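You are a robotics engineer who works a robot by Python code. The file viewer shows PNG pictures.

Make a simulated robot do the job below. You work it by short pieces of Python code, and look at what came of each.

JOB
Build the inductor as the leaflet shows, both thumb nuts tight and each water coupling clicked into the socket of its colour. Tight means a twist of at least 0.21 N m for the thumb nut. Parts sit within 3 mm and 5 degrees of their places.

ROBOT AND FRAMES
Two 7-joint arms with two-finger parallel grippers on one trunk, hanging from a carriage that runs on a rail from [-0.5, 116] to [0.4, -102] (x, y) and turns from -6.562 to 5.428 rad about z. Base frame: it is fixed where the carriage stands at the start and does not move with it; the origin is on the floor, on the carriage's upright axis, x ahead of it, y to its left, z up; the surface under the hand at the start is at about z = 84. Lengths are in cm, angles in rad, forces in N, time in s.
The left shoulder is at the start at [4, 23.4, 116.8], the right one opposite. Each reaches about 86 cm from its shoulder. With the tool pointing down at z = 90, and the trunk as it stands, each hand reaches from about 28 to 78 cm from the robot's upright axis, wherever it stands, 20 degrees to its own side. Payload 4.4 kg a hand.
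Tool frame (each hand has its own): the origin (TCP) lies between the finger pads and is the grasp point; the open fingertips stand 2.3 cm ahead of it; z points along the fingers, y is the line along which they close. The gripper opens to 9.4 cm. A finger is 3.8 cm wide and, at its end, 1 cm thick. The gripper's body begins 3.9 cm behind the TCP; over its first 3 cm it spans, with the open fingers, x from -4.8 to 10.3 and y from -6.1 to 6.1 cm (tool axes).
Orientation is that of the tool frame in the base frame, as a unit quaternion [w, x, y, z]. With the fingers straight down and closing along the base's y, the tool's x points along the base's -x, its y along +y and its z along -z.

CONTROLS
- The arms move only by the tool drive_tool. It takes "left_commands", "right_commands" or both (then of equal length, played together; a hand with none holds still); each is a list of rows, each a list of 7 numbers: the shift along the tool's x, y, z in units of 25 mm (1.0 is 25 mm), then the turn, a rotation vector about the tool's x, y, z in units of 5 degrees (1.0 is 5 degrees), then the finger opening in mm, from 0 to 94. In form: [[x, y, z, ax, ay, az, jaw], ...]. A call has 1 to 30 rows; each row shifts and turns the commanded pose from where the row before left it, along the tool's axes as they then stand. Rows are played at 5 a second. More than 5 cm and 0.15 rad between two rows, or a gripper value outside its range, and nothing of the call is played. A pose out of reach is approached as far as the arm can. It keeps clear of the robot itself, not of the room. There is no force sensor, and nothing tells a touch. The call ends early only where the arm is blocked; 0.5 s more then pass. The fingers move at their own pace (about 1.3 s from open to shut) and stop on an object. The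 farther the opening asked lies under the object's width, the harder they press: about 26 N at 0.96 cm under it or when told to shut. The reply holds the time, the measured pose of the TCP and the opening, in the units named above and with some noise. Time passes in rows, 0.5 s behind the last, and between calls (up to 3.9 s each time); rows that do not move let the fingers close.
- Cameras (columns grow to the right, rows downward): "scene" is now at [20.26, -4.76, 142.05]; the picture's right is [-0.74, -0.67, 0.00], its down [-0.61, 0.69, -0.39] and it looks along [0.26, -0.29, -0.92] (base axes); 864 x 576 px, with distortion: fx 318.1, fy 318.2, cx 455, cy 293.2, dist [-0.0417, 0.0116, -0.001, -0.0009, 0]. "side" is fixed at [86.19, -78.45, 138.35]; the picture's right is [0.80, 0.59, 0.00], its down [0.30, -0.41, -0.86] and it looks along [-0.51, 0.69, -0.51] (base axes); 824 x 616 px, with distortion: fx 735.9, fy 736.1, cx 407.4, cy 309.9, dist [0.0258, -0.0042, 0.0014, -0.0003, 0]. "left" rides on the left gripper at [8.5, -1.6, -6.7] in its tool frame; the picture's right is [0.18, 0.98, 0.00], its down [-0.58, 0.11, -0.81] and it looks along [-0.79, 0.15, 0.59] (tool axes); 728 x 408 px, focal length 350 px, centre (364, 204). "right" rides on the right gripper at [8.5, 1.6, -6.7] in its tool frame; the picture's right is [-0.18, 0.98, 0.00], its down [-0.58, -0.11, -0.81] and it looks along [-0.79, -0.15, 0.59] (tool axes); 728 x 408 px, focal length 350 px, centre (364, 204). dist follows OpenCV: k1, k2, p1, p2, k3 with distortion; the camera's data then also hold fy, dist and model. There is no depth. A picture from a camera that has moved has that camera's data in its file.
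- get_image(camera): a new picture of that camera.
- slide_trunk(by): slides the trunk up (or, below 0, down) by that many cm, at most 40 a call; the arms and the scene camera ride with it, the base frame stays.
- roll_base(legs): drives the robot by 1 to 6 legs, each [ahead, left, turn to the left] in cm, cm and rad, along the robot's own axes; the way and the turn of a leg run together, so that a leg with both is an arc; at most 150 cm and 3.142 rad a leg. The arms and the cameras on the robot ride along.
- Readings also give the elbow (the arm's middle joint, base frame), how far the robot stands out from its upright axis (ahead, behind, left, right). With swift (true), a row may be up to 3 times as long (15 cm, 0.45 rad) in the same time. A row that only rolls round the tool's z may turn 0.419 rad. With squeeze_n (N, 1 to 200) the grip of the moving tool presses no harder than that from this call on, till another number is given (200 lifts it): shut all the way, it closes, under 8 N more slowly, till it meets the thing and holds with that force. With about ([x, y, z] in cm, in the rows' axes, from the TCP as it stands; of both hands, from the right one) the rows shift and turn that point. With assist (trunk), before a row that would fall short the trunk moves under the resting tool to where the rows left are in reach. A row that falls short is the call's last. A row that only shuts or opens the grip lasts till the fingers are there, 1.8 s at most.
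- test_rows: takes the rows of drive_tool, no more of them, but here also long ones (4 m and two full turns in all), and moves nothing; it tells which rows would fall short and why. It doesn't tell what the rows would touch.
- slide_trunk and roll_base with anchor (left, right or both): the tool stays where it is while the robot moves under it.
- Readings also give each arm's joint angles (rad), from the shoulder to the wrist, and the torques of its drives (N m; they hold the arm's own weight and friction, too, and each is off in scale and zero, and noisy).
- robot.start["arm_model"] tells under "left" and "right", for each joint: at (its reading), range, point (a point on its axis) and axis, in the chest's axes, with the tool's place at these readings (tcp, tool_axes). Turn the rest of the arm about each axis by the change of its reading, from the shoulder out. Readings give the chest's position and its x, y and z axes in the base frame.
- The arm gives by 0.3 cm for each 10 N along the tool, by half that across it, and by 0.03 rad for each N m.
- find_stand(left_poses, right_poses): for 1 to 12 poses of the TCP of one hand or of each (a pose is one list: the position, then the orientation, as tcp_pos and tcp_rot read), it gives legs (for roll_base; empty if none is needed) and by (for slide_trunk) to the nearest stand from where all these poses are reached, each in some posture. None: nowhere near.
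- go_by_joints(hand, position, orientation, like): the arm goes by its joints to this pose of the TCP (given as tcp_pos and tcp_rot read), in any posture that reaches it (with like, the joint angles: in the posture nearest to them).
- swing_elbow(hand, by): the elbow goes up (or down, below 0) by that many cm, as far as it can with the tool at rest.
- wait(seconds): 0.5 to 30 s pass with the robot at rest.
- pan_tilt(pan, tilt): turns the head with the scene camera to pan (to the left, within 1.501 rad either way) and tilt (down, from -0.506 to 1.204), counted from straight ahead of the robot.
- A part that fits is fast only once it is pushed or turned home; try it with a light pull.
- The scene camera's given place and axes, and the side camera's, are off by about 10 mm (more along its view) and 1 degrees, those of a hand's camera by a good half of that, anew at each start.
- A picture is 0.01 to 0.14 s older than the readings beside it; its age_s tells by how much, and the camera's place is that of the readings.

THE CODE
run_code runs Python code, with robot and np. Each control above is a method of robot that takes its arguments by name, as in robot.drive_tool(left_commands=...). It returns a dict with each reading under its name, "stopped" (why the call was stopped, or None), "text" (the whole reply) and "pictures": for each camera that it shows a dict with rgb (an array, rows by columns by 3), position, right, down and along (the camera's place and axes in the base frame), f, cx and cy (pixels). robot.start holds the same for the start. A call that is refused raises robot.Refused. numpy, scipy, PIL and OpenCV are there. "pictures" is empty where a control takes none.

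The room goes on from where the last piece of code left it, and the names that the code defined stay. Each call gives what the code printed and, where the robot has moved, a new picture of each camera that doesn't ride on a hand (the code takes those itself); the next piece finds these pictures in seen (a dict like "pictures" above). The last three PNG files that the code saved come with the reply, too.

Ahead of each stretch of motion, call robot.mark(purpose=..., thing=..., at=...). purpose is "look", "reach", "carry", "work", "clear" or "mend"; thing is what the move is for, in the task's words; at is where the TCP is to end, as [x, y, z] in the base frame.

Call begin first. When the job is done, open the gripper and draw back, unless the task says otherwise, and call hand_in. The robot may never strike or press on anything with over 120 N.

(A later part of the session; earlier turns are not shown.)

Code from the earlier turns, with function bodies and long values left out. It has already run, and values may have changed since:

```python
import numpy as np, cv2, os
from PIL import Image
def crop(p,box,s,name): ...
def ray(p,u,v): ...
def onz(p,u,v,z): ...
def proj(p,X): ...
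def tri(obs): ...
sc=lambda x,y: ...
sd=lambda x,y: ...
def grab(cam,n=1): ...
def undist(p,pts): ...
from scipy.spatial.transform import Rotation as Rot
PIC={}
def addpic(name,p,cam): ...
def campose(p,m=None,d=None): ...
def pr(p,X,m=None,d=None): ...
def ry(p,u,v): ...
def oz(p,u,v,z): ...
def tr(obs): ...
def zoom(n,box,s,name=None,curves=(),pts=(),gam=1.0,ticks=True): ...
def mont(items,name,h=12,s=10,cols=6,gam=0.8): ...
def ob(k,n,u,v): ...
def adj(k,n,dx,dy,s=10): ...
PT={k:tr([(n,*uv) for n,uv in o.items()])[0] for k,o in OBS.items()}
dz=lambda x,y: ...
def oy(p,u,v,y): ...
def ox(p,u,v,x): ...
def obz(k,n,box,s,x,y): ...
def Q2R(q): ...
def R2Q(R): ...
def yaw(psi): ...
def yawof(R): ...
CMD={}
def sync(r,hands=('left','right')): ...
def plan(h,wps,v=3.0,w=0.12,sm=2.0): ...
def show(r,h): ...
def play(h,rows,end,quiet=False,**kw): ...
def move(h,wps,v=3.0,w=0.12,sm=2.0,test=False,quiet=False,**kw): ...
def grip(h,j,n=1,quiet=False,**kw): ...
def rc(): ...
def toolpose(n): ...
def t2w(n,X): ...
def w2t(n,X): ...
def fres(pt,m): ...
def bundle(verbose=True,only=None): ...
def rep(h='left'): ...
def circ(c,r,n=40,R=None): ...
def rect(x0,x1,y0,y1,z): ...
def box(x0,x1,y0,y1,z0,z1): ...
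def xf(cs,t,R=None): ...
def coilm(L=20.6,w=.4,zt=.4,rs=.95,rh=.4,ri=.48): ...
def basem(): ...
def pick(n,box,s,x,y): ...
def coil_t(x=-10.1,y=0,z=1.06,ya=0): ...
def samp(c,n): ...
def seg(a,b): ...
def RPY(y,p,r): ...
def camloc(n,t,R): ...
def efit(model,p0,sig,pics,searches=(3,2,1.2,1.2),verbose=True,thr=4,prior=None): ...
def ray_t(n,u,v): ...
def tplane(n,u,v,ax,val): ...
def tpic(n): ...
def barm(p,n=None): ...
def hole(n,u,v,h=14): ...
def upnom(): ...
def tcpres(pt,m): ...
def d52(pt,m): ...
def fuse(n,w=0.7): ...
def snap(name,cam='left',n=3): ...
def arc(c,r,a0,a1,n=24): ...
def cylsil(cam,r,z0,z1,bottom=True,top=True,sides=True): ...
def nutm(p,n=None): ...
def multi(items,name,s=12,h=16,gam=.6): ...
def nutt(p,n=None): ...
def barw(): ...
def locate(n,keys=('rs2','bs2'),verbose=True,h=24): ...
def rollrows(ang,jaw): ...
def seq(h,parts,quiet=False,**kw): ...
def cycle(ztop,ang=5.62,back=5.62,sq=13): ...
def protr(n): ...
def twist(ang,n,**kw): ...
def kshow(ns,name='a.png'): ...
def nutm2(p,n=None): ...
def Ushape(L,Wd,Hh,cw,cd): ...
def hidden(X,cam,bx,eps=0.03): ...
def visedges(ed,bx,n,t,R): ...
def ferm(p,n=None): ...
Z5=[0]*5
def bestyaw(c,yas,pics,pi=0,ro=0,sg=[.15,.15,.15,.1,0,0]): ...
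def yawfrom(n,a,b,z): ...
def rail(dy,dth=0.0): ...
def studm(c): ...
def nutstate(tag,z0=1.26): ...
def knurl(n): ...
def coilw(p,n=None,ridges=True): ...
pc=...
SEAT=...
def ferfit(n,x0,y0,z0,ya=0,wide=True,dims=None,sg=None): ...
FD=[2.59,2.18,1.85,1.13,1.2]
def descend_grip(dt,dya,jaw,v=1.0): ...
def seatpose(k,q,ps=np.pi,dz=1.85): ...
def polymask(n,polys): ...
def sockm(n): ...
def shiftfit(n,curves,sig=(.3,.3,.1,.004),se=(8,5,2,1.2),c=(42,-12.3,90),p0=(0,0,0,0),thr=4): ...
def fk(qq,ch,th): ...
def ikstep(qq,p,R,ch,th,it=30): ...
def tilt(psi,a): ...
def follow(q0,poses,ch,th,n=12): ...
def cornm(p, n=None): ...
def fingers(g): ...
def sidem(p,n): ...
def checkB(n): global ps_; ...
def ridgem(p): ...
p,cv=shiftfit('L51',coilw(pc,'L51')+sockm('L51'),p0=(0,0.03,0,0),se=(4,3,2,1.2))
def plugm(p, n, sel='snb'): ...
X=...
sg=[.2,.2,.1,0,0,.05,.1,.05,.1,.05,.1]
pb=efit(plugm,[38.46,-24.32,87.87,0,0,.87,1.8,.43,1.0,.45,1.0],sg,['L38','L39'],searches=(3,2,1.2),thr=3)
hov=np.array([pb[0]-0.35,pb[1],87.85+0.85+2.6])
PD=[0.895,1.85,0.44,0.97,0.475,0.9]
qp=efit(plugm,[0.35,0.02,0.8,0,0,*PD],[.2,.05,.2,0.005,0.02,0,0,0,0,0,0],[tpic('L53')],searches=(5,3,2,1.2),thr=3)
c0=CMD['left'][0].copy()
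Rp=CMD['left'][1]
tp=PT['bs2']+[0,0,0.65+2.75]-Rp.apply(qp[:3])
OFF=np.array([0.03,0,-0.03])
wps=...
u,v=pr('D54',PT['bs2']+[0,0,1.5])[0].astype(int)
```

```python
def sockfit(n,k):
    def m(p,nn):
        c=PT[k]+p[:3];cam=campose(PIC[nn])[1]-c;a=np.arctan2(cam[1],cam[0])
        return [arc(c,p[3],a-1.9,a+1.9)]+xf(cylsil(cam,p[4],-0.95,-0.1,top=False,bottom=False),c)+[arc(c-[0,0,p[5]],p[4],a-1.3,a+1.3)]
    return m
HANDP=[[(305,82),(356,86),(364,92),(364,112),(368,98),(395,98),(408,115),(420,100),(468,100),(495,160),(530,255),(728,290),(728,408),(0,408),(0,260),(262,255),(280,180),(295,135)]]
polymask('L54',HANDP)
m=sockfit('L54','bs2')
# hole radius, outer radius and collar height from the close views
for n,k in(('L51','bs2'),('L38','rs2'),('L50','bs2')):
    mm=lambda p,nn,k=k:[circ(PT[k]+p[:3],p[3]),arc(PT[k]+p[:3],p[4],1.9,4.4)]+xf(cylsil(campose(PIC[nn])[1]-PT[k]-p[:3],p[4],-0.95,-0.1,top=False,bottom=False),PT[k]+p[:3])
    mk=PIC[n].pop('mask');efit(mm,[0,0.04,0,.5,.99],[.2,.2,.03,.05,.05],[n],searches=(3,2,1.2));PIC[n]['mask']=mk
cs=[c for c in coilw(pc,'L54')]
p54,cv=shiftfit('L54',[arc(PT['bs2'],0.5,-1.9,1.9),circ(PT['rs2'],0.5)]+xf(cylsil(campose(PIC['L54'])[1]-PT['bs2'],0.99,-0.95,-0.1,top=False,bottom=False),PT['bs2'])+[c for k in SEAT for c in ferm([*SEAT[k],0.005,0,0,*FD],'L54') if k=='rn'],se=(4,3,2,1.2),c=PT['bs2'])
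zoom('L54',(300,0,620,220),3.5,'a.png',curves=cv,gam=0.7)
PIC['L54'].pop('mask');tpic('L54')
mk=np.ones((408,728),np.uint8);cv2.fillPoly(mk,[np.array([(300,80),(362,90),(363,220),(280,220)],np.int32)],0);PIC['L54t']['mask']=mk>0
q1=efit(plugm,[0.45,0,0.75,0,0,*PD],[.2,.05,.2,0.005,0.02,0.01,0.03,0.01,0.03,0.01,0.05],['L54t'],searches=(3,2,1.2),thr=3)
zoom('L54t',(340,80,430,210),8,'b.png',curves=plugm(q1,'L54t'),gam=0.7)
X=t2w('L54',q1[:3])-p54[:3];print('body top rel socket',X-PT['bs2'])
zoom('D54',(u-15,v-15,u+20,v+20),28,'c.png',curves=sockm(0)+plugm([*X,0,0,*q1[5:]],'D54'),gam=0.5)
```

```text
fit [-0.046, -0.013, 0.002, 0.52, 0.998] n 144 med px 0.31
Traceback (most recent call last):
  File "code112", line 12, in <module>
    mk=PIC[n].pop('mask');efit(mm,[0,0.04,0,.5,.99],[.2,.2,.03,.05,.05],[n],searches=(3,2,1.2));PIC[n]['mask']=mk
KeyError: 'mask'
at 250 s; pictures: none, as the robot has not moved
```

```python
for n,k in(('L38','rs2'),('L50','bs2')):
    mm=lambda p,nn,k=k:[circ(PT[k]+p[:3],p[3]),arc(PT[k]+p[:3],p[4],1.9,4.4)]+xf(cylsil(campose(PIC[nn])[1]-PT[k]-p[:3],p[4],-0.95,-0.1,top=False,bottom=False),PT[k]+p[:3])
    PIC[n].pop('mask',None);efit(mm,[0,0.04,0,.5,.99],[.2,.2,.03,.05,.05],[n],searches=(3,2,1.2))
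polymask('L54',HANDP)
p54,cv=shiftfit('L54',[arc(PT['bs2'],0.51,-1.9,1.9),circ(PT['rs2'],0.51)]+xf(cylsil(campose(PIC['L54'])[1]-PT['bs2'],0.995,-0.95,-0.1,top=False,bottom=False),PT['bs2'])+xf(cylsil(campose(PIC['L54'])[1]-PT['rs2'],0.995,-0.95,-0.1,top=False,bottom=False),PT['rs2']),se=(4,3,2,1.2),c=PT['bs2'])
zoom('L54',(300,0,620,220),3.5,'a.png',curves=cv,gam=0.7)
PIC['L54'].pop('mask');tpic('L54')
mk=np.ones((408,728),np.uint8);cv2.fillPoly(mk,[np.array([(300,80),(362,90),(363,220),(280,220)],np.int32)],0);PIC['L54t']['mask']=mk>0;MKP=mk>0
q1=efit(plugm,[0.45,0,0.75,0,0,*PD],[.2,.05,.2,0.005,0.02,0.01,0.03,0.01,0.03,0.01,0.05],['L54t'],searches=(3,2,1.2),thr=3)
zoom('L54t',(340,80,430,210),8,'b.png',curves=plugm(q1,'L54t'),gam=0.7)
X=t2w('L54',q1[:3])-p54[:3];print('body top rel socket',X-PT['bs2'])
zoom('D54',(u-15,v-15,u+20,v+20),28,'c.png',curves=sockm(0)+plugm([*X,0,0,*q1[5:]],'D54'),gam=0.5)
```

```text
fit [0.013, 0.03, -0.0, 0.513, 0.98] n 148 med px 0.3
fit [0.002, 0.019, -0.0, 0.509, 0.978] n 142 med px 0.22
fit [-0.028, 0.0, 0.092, -0.0] n 109 med px 0.12
fit [0.481, -0.017, 0.734, -0.001, 0.002, 0.898, 1.774, 0.44, 0.97, 0.478, 0.912] n 161 med px 0.2
body top rel socket [0.17634573 0.06801176 3.49382151]
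at 250 s; pictures: a.png, b.png, c.png
```

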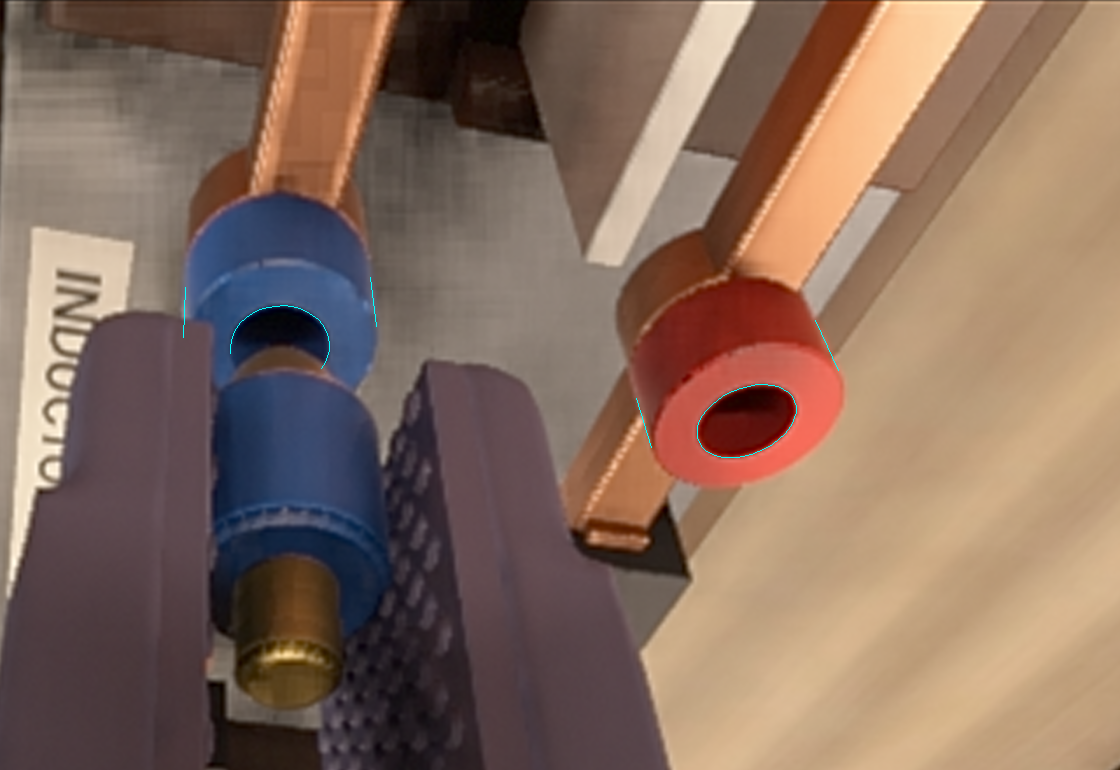

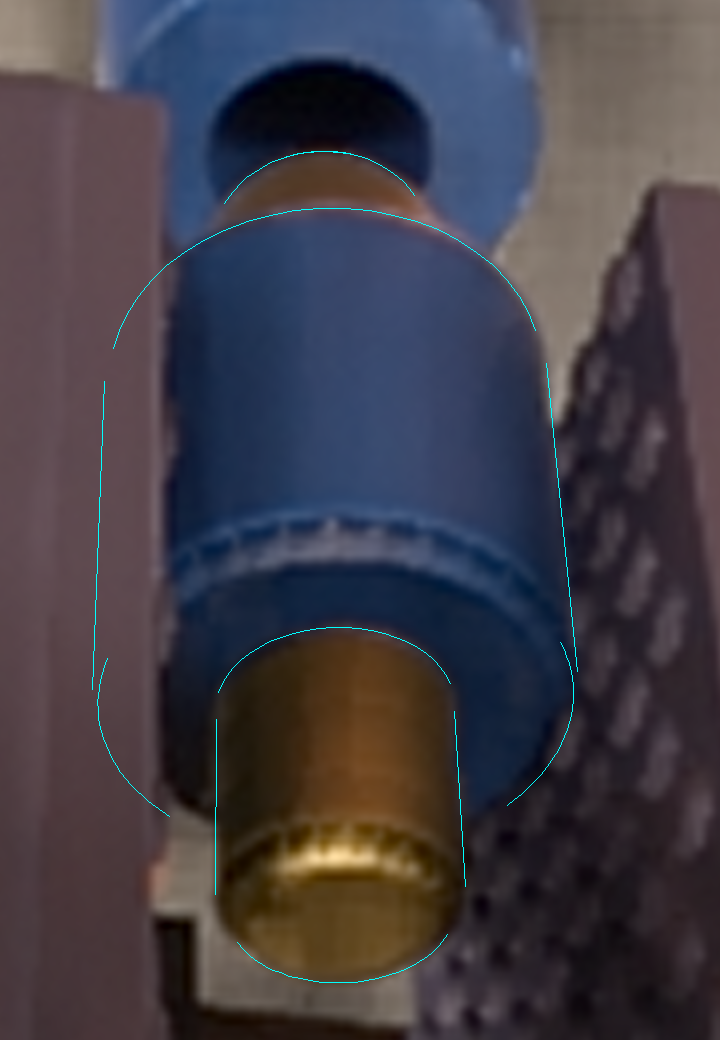

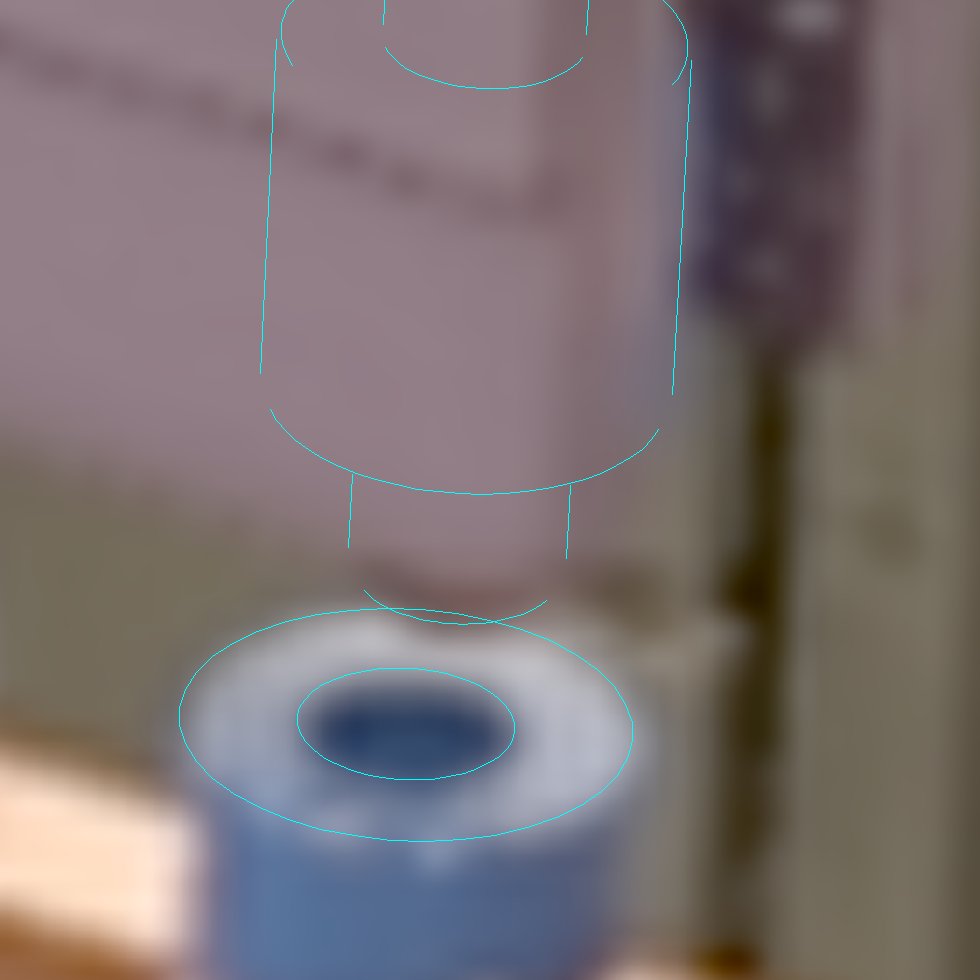

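```python
c0=CMD['left'][0].copy();qp=q1.copy()
r=move('left',[(c0+[-0.18,-0.068,-0.3],None,None,0.4),(c0+[-0.18,-0.068,-0.65],None,None,0.35)],sm=1.2)
def checkP(n,k,fitplug=True):
    global qp,pS
    L='L'+n;snap(L);snap('D'+n,'side',8);cam=campose(PIC[L])[1];ko='rs2' if k=='bs2' else 'bs2'
    cs=[]
    for kk in(k,ko):cs+=xf(cylsil(cam-PT[kk],0.995,-0.95,-0.1,top=False,bottom=False),PT[kk])+[arc(PT[kk],0.98,-1.2,1.2)]
    cs+=[circ(PT[ko],0.51)] if k=='bs2' else []
    polymask(L,HANDP);pS,cv=shiftfit(L,cs,sig=(.3,.3,.15,.002),se=(5,3,2,1.2),c=PT[k]);PIC[L].pop('mask')
    t=tpic(L);PIC[t]['mask']=MKP
    if fitplug:qp=efit(lambda p,n:plugm(p,n,'nb'),qp,[.1,.02,.2,0.003,0.02,0,0,0,0,0,0],[t],searches=(4,3,2,1.2),thr=3)
    tip=t2w(L,qp[:3]+Rot.from_rotvec([qp[3],qp[4],0]).apply([0,0,qp[6]+qp[10]]))-pS[:3];print('tip rel socket',(tip-PT[k]).round(3))
    zoom(L,(330,50,440,210),6.5,'a.png',curves=cv+[circ(PT[k]+pS[:3],0.51)]+[t2w(L,c) for c in plugm(qp,t)],gam=0.7)
    u,v=pr('D'+n,PT[k]+[0,0,1.0])[0].astype(int)
    zoom('D'+n,(u-20,v-20,u+20,v+20),22,'b.png',curves=sockm(0)+plugm([*(t2w(L,qp[:3])-pS[:3]),0,0,*qp[5:]],'D'+n),gam=0.5)
    return tip-PT[k]
e=checkP('55','bs2')
zoom('L55',(350,60,410,120),15,'c.png',gam=0.6)
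```

```text
t=251.3 stop=None tcp=[46.35 -9.65 94.99] yaw=-3.1376 err=[0.03 0.11 0.05] rerr=[-0.002 -0.002  0.004] gap=1.65 q=[1.354, 1.133, -2.028, 2.161, 1.086, -1.101, -1.065] tq=[11.97, 2.06, 6.09, 1.91, 0.0, -0.01, -0.12] elbow=[57.4, 16.65, 127.19] chest=[-0.1, -1.29, 132.58]
fit [-0.101, 0.041, 0.005, 0.003] n 141 med px 0.16
fit [0.489, -0.021, 0.739, 0.01, 0.024, 0.898, 1.774, 0.44, 0.97, 0.478, 0.912] n 132 med px 0.23
tip rel socket [0.124 0.043 0.261]
at 251 s; pictures: scene, side, a.png, b.png, c.png
```

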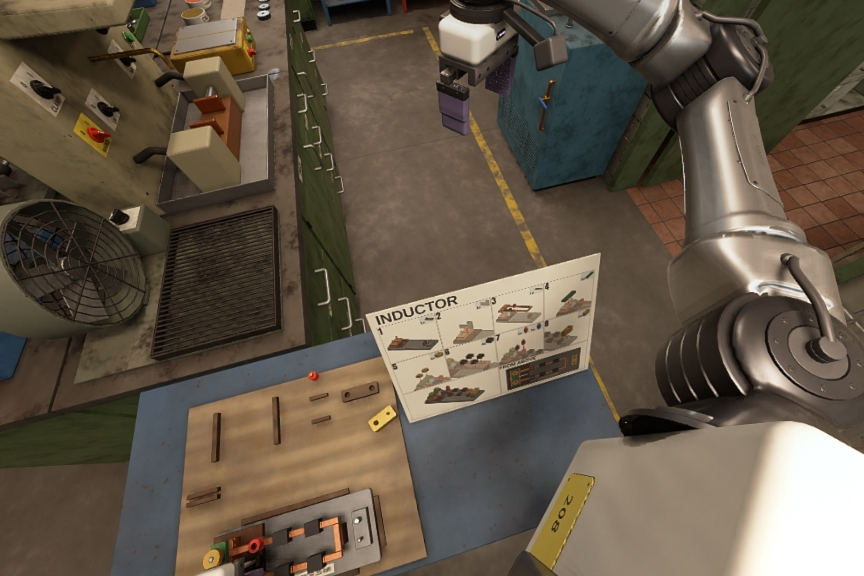

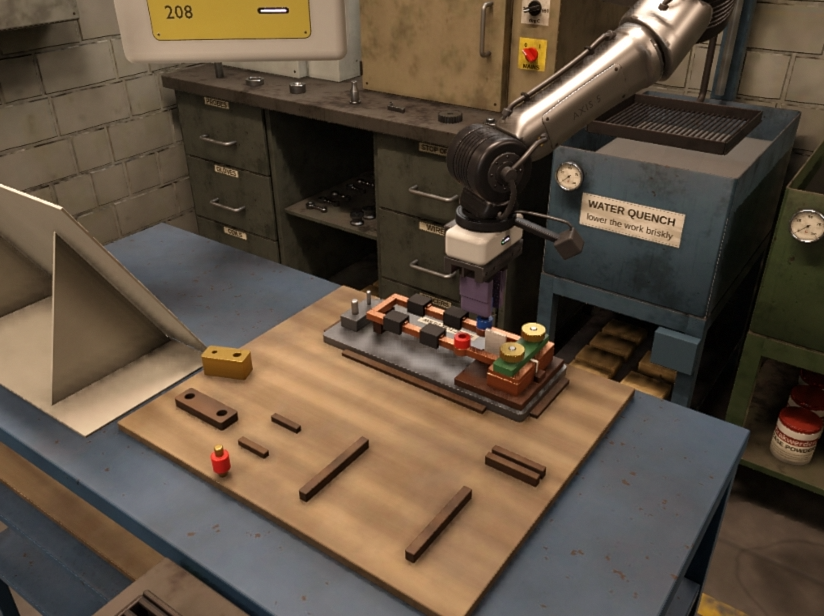

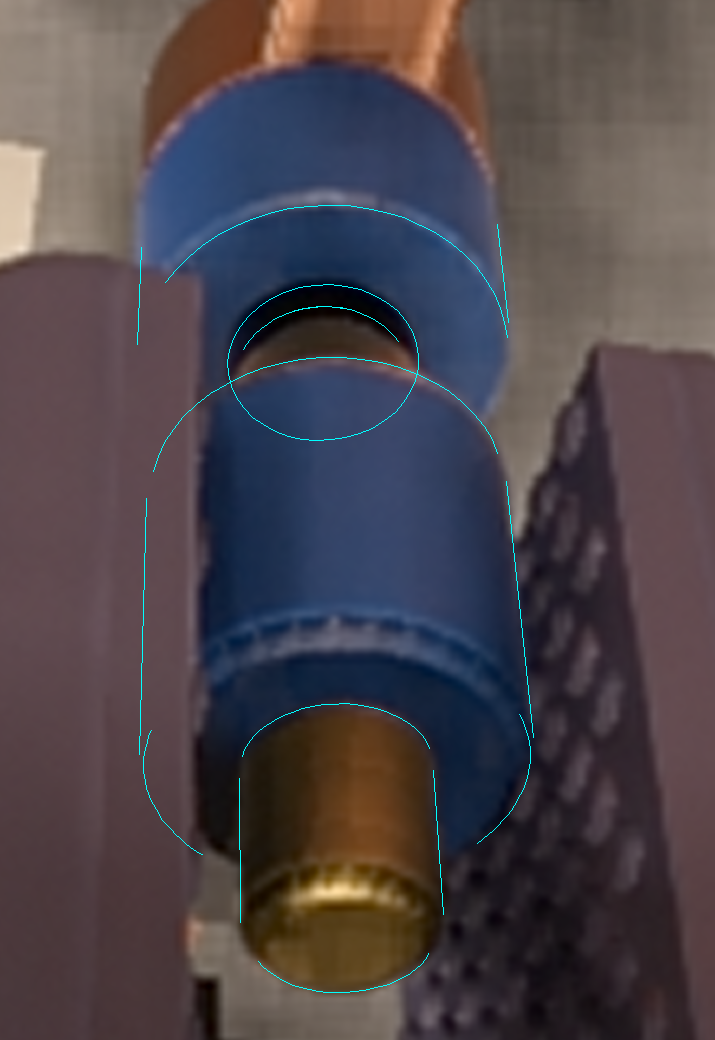

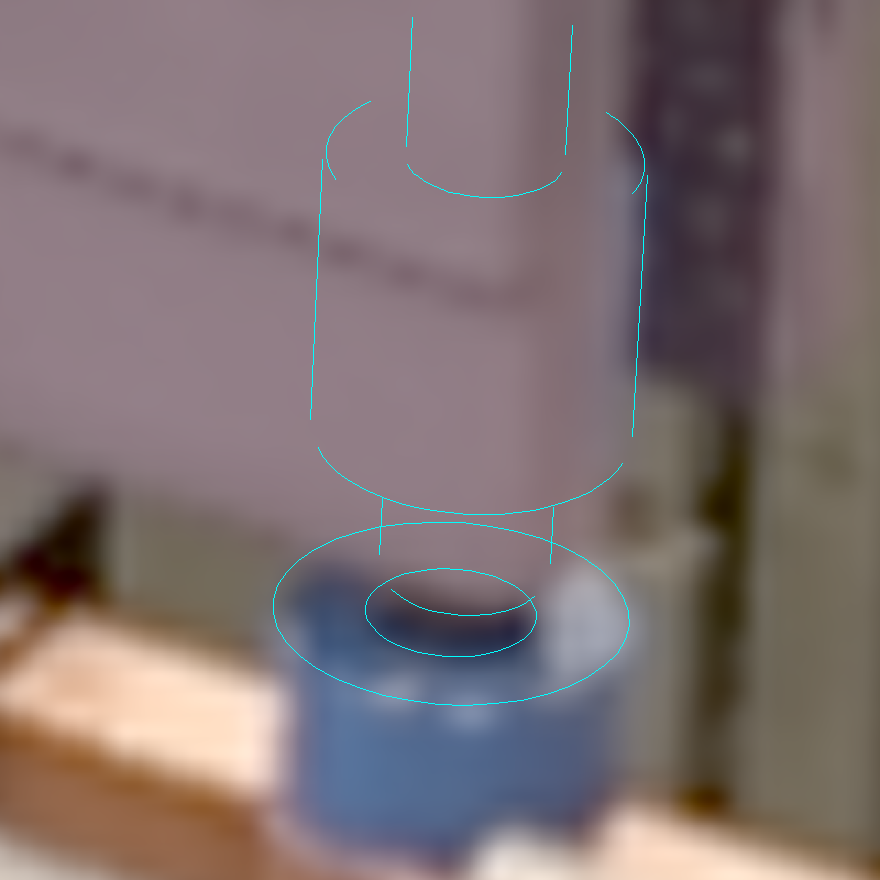

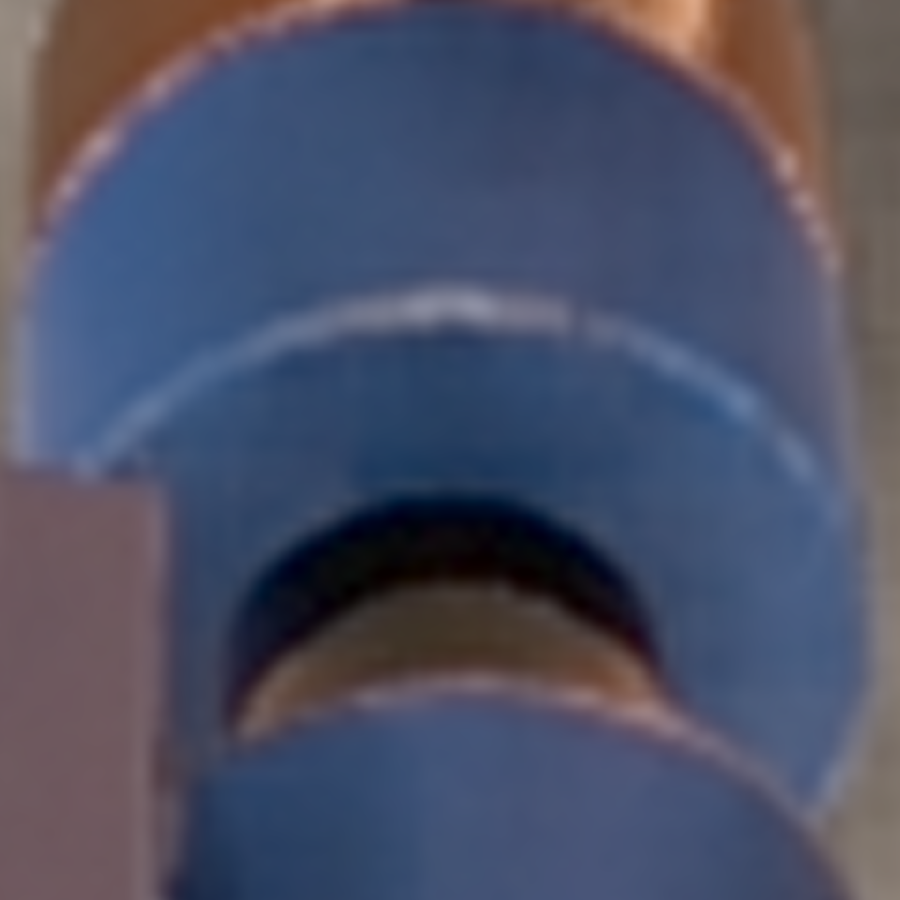

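```python
c0=CMD['left'][0].copy();qp=q1.copy()
robot.mark(purpose='work',thing='blue water coupling: press into its socket',at=[46.35,-9.7,93.8])
r=move('left',[(c0+[-0.02,0,-0.72],None,None,0.3)],sm=1.0)
e=checkP('56','bs2',False)
```

```text
t=252.4 stop=None tcp=[46.39 -9.68 94.51] yaw=-3.1376 err=[0.09 0.08 0.29] rerr=[-0.    -0.002  0.004] gap=1.65 q=[1.342, 1.126, -2.03, 2.152, 1.077, -1.093, -1.063] tq=[10.53, 2.18, 6.06, 0.77, -0.25, 0.18, -0.04] elbow=[57.33, 16.44, 127.03] chest=[-0.08, -1.28, 132.59]
fit [-0.037, 0.029, 0.122, 0.005] n 147 med px 0.15
tip rel socket [ 0.05   0.008 -0.351]
at 252 s; pictures: scene, side, a.png, b.png
```

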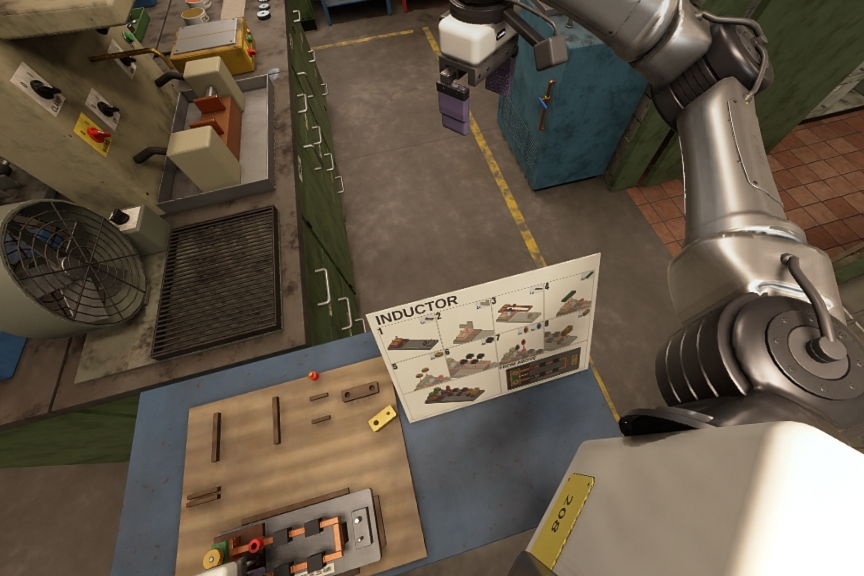

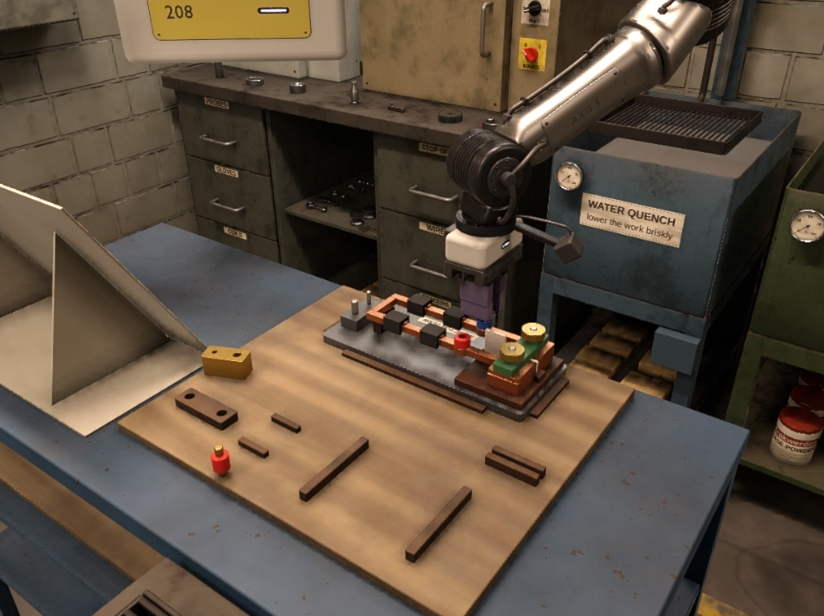

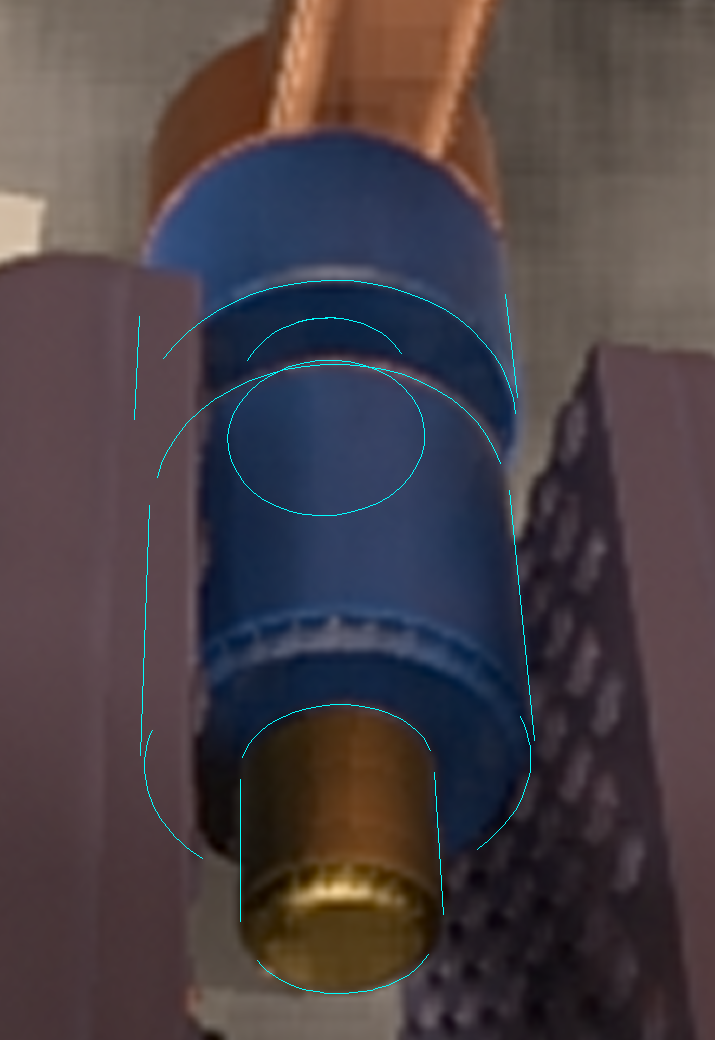

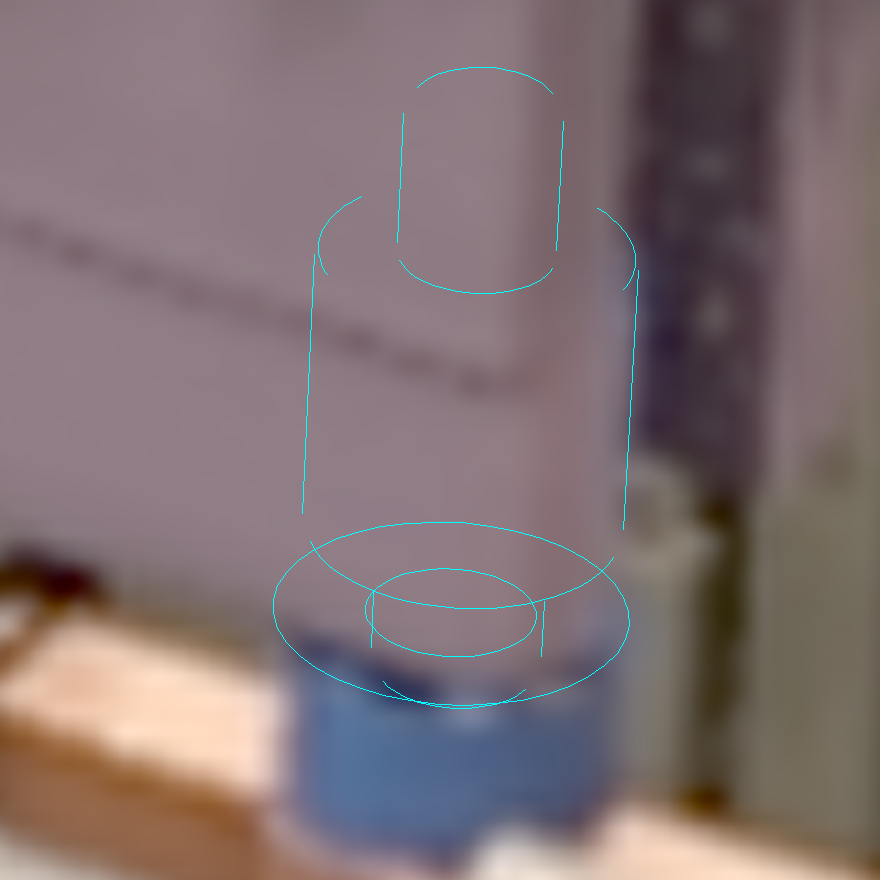

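```python
c0=CMD['left'][0].copy()
r=move('left',[(c0+[0,0,-1.15],None,None,0.3)],sm=1.0)
e=checkP('57','bs2',False)
```

```text
t=253.5 stop=None tcp=[46.44 -9.75 93.88] yaw=-3.1376 err=[0.14 0.01 0.81] rerr=[-0.002 -0.004  0.004] gap=1.65 q=[1.354, 1.114, -2.061, 2.142, 1.066, -1.072, -1.049] tq=[7.38, 1.24, 1.92, -2.26, -0.73, 0.32, -0.04] elbow=[57.4, 15.85, 126.74] chest=[0.01, -1.17, 132.49]
fit [-0.25, -0.035, -0.007, 0.038] n 115 med px 0.13
tip rel socket [ 0.266  0.048 -0.844]
at 254 s; pictures: scene, side, a.png, b.png
```

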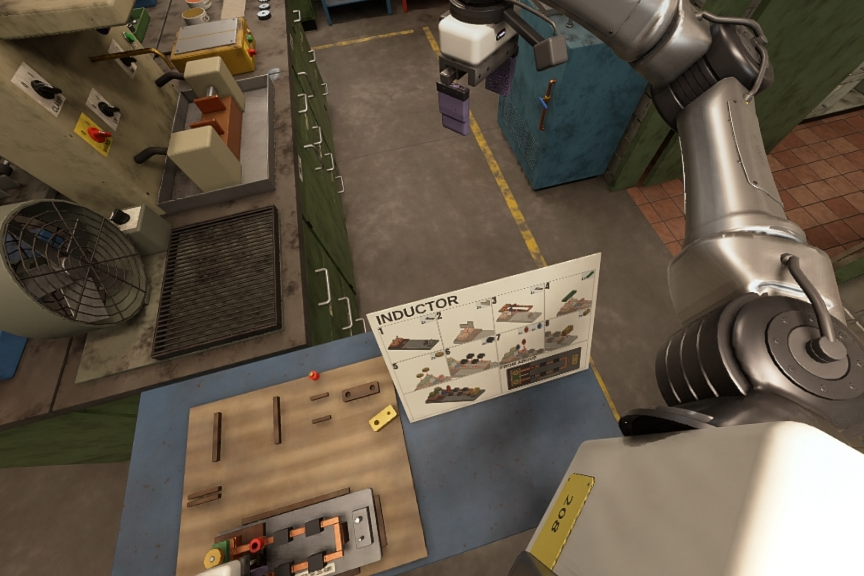

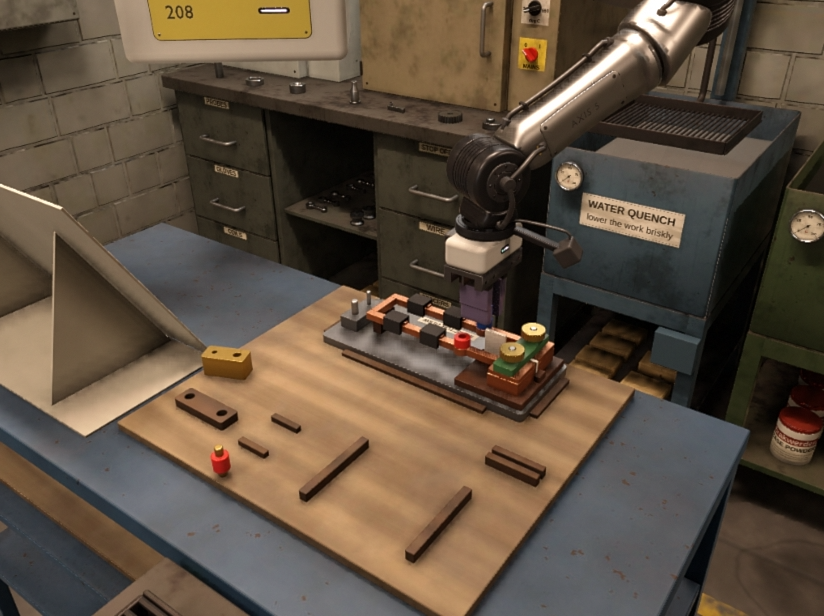

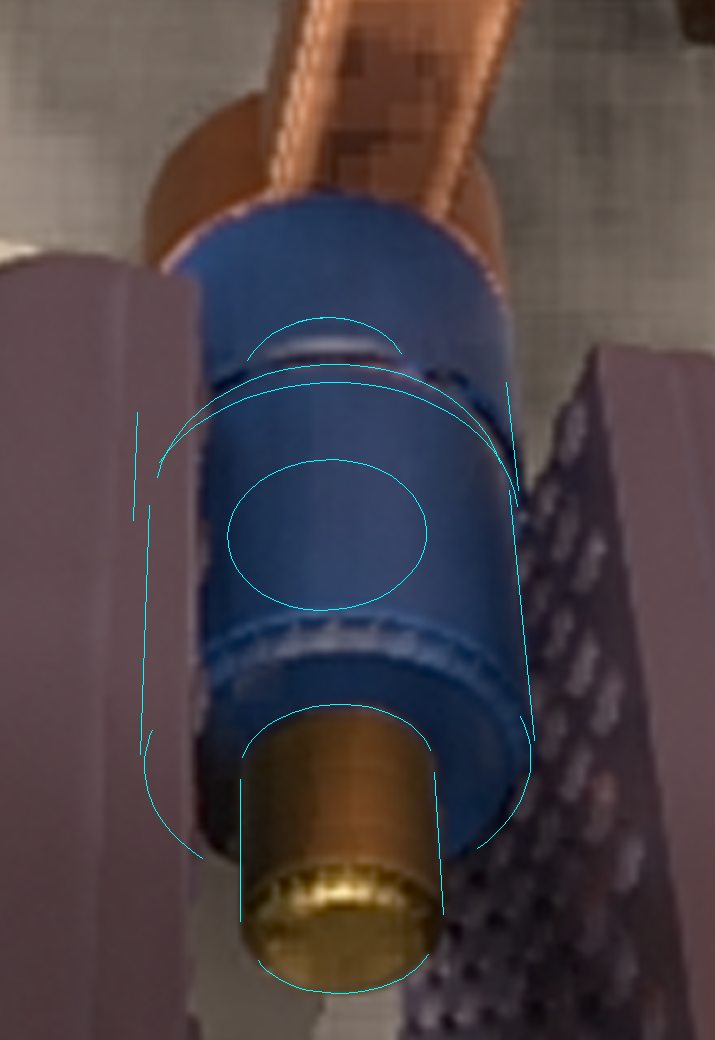

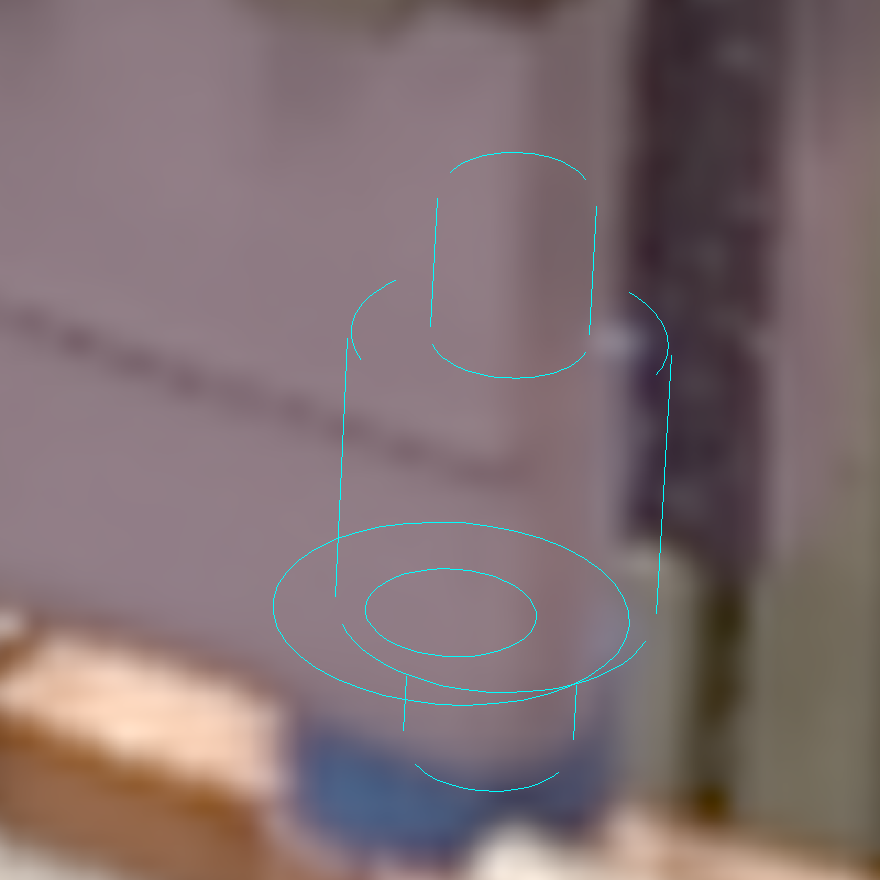

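```python
c0=CMD['left'][0].copy()
robot.mark(purpose='work',thing='blue water coupling: check with a light pull',at=[46.4,-9.7,94.2])
r=move('left',[(c0+[0,0,0.76+0.36],None,None,0.5)],sm=1.0)
snap('L58')
W=Image.new('RGB',(1400,900))
for i,n in enumerate(['L57','L58']):W.paste(zoom(n,(345,60,415,150),10,gam=0.6),(700*i,0))
W.save('a.png')
```

```text
t=254.5 stop=None tcp=[46.45 -9.75 93.89] yaw=-3.1376 err=[ 0.15  0.01 -0.3 ] rerr=[-0.002 -0.002  0.004] gap=1.65 q=[1.356, 1.119, -2.059, 2.143, 1.072, -1.073, -1.056] tq=[14.77, 2.82, 7.46, 4.04, 0.58, -0.05, -0.07] elbow=[57.43, 15.92, 126.85] chest=[0.1, -1.21, 132.48]
at 255 s; pictures: scene, side, a.png
```

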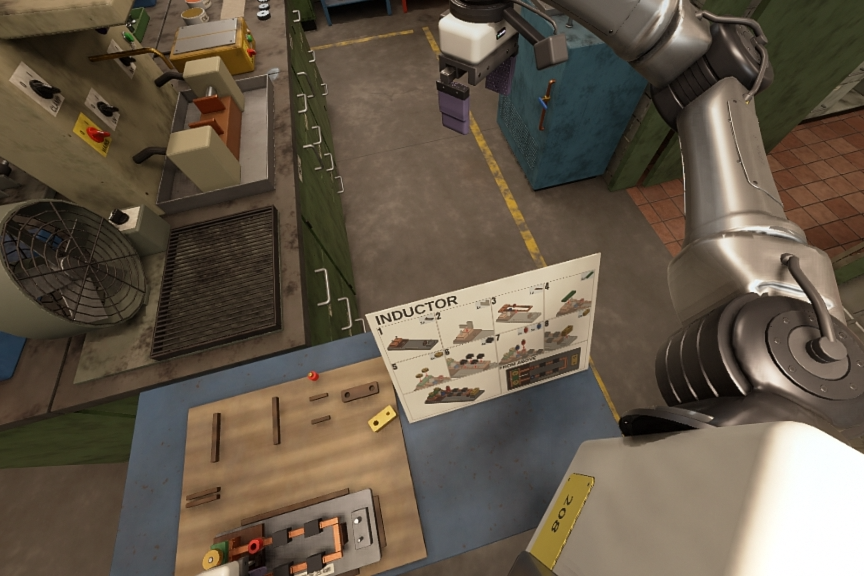

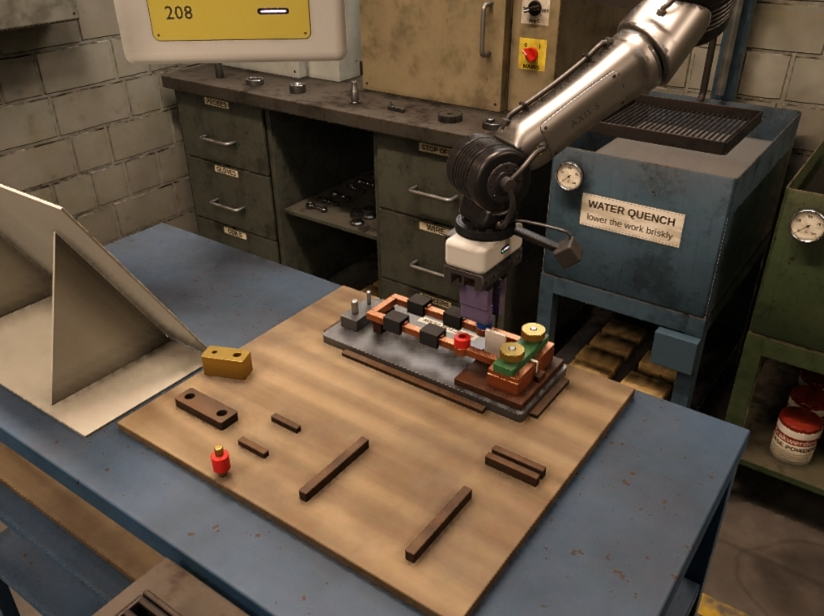

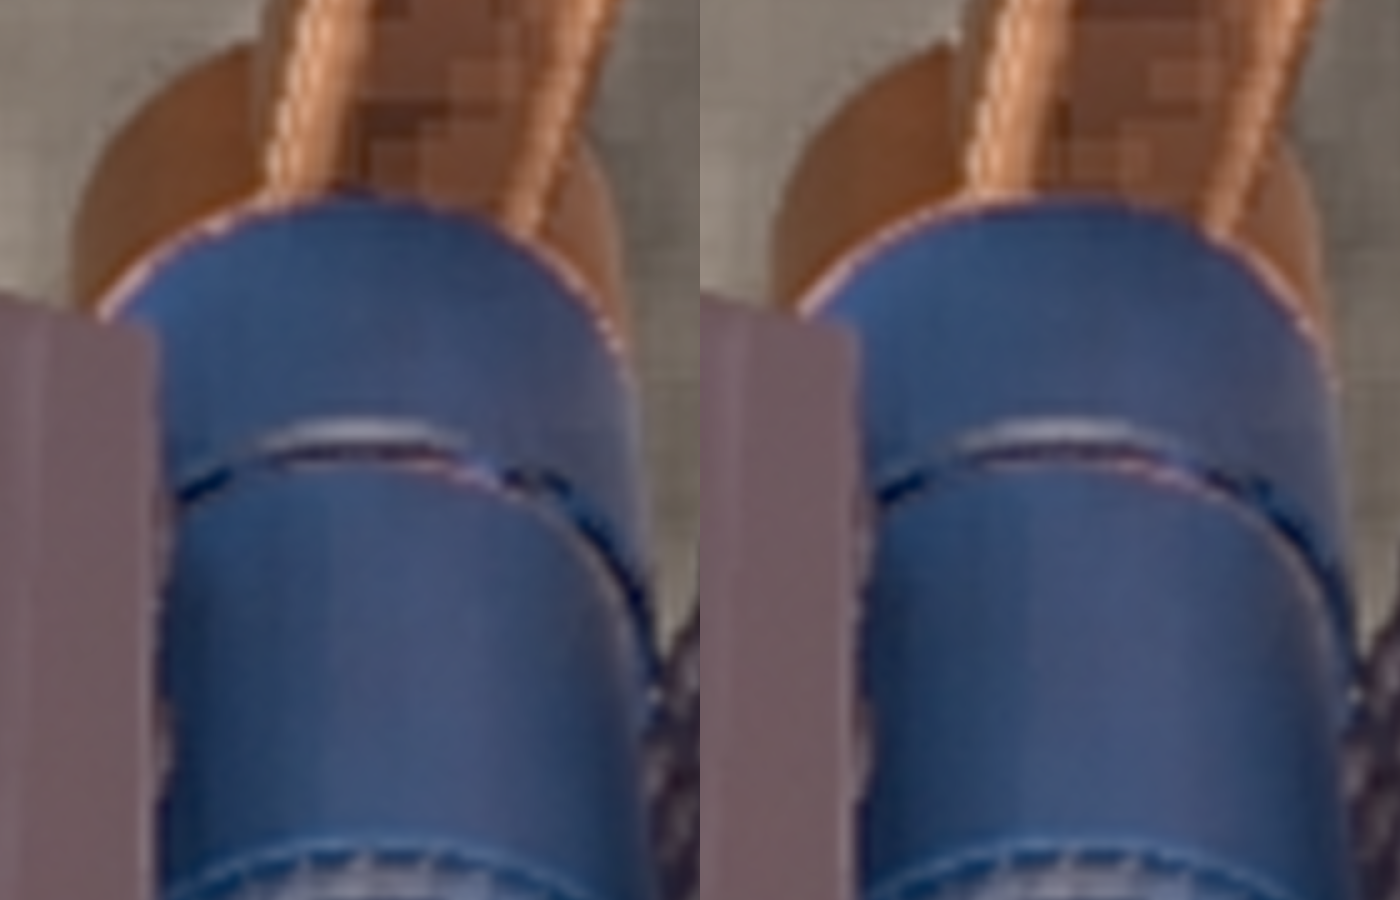

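```python
c0=CMD['left'][0].copy()
robot.mark(purpose='clear',thing='blue water coupling',at=[46.4,-9.8,97.6])
grip('left',29,quiet=True)
robot.mark(purpose='reach',thing='red water coupling',at=[35.4,-43.4,88.6])
hov=np.array([35.86-0.45,-43.43,87.82+0.72+2.6])
wps=[(c0+[0.1,0,3.9],None,29,1.6),(np.array([43.5,-19,97.8]),None,34,3.2),(hov+[0.6,2.0,3.2],None,34,3.2),(hov+[0,0,1.4],None,34,1.8),(hov,None,34,1.4)]
t=move('left',wps,test=True)
if 'every row' in t['text']:
    r=move('left',wps)
    PD=[0.898,1.79,0.44,0.97,0.478,0.91]
    snap('L59');qp=efit(plugm,[*w2t('L59',[35.86,-43.43,87.8]),0,0,*PD],[.3,.3,.15,0,0,0,0,0,0,0,0],[tpic('L59')],searches=(6,4,2,1.2),thr=3)
    print(t2w('L59',qp[:3]))
    zoom('L59t',(280,0,480,170),5,'a.png',curves=plugm(qp,'L59t'),gam=0.7)
    snap('D59','side',8);u,v=pr('D59',PT['bs2']+[0,0,1.0])[0].astype(int)
    pbs=efit(lambda p,n:plugm(p,n,'nb'),[*PT['bs2'][:2],91.31+1.79,0,0,*PD],[.05,.02,.3,0,0,0,0,0,0,0,0],['D59'],searches=(3,2,1.2),thr=3)
    zoom('D59',(u-25,v-25,u+25,v+25),18,'b.png',curves=sockm(0)+plugm(pbs,'D59','nb'),gam=0.7)
```

```text
18 every row is in reach
t=259.2 stop=None tcp=[ 35.52 -43.45  91.17] yaw=-3.1416 err=[ 0.11 -0.02  0.03] rerr=[-0.002 -0.002  0.   ] gap=3.39 q=[1.269, 0.176, -1.852, 1.218, 1.386, -1.162, -1.117] tq=[21.81, 0.07, 6.8, 1.02, -0.12, -0.06, 0.0] elbow=[45.57, -15.5, 120.89] chest=[-0.03, -1.21, 132.74]
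fit [0.401, -0.055, 3.236, 0.0, 0.0, 0.898, 1.79, 0.44, 0.97, 0.478, 0.91] n 168 med px 0.36
[ 35.92346484 -43.39449893  87.95312329]
fit [46.917, -9.71, 93.19, 0.0, 0.0, 0.898, 1.79, 0.44, 0.97, 0.478, 0.91] n 43 med px 0.37
at 259 s; pictures: scene, side, a.png, b.png
```

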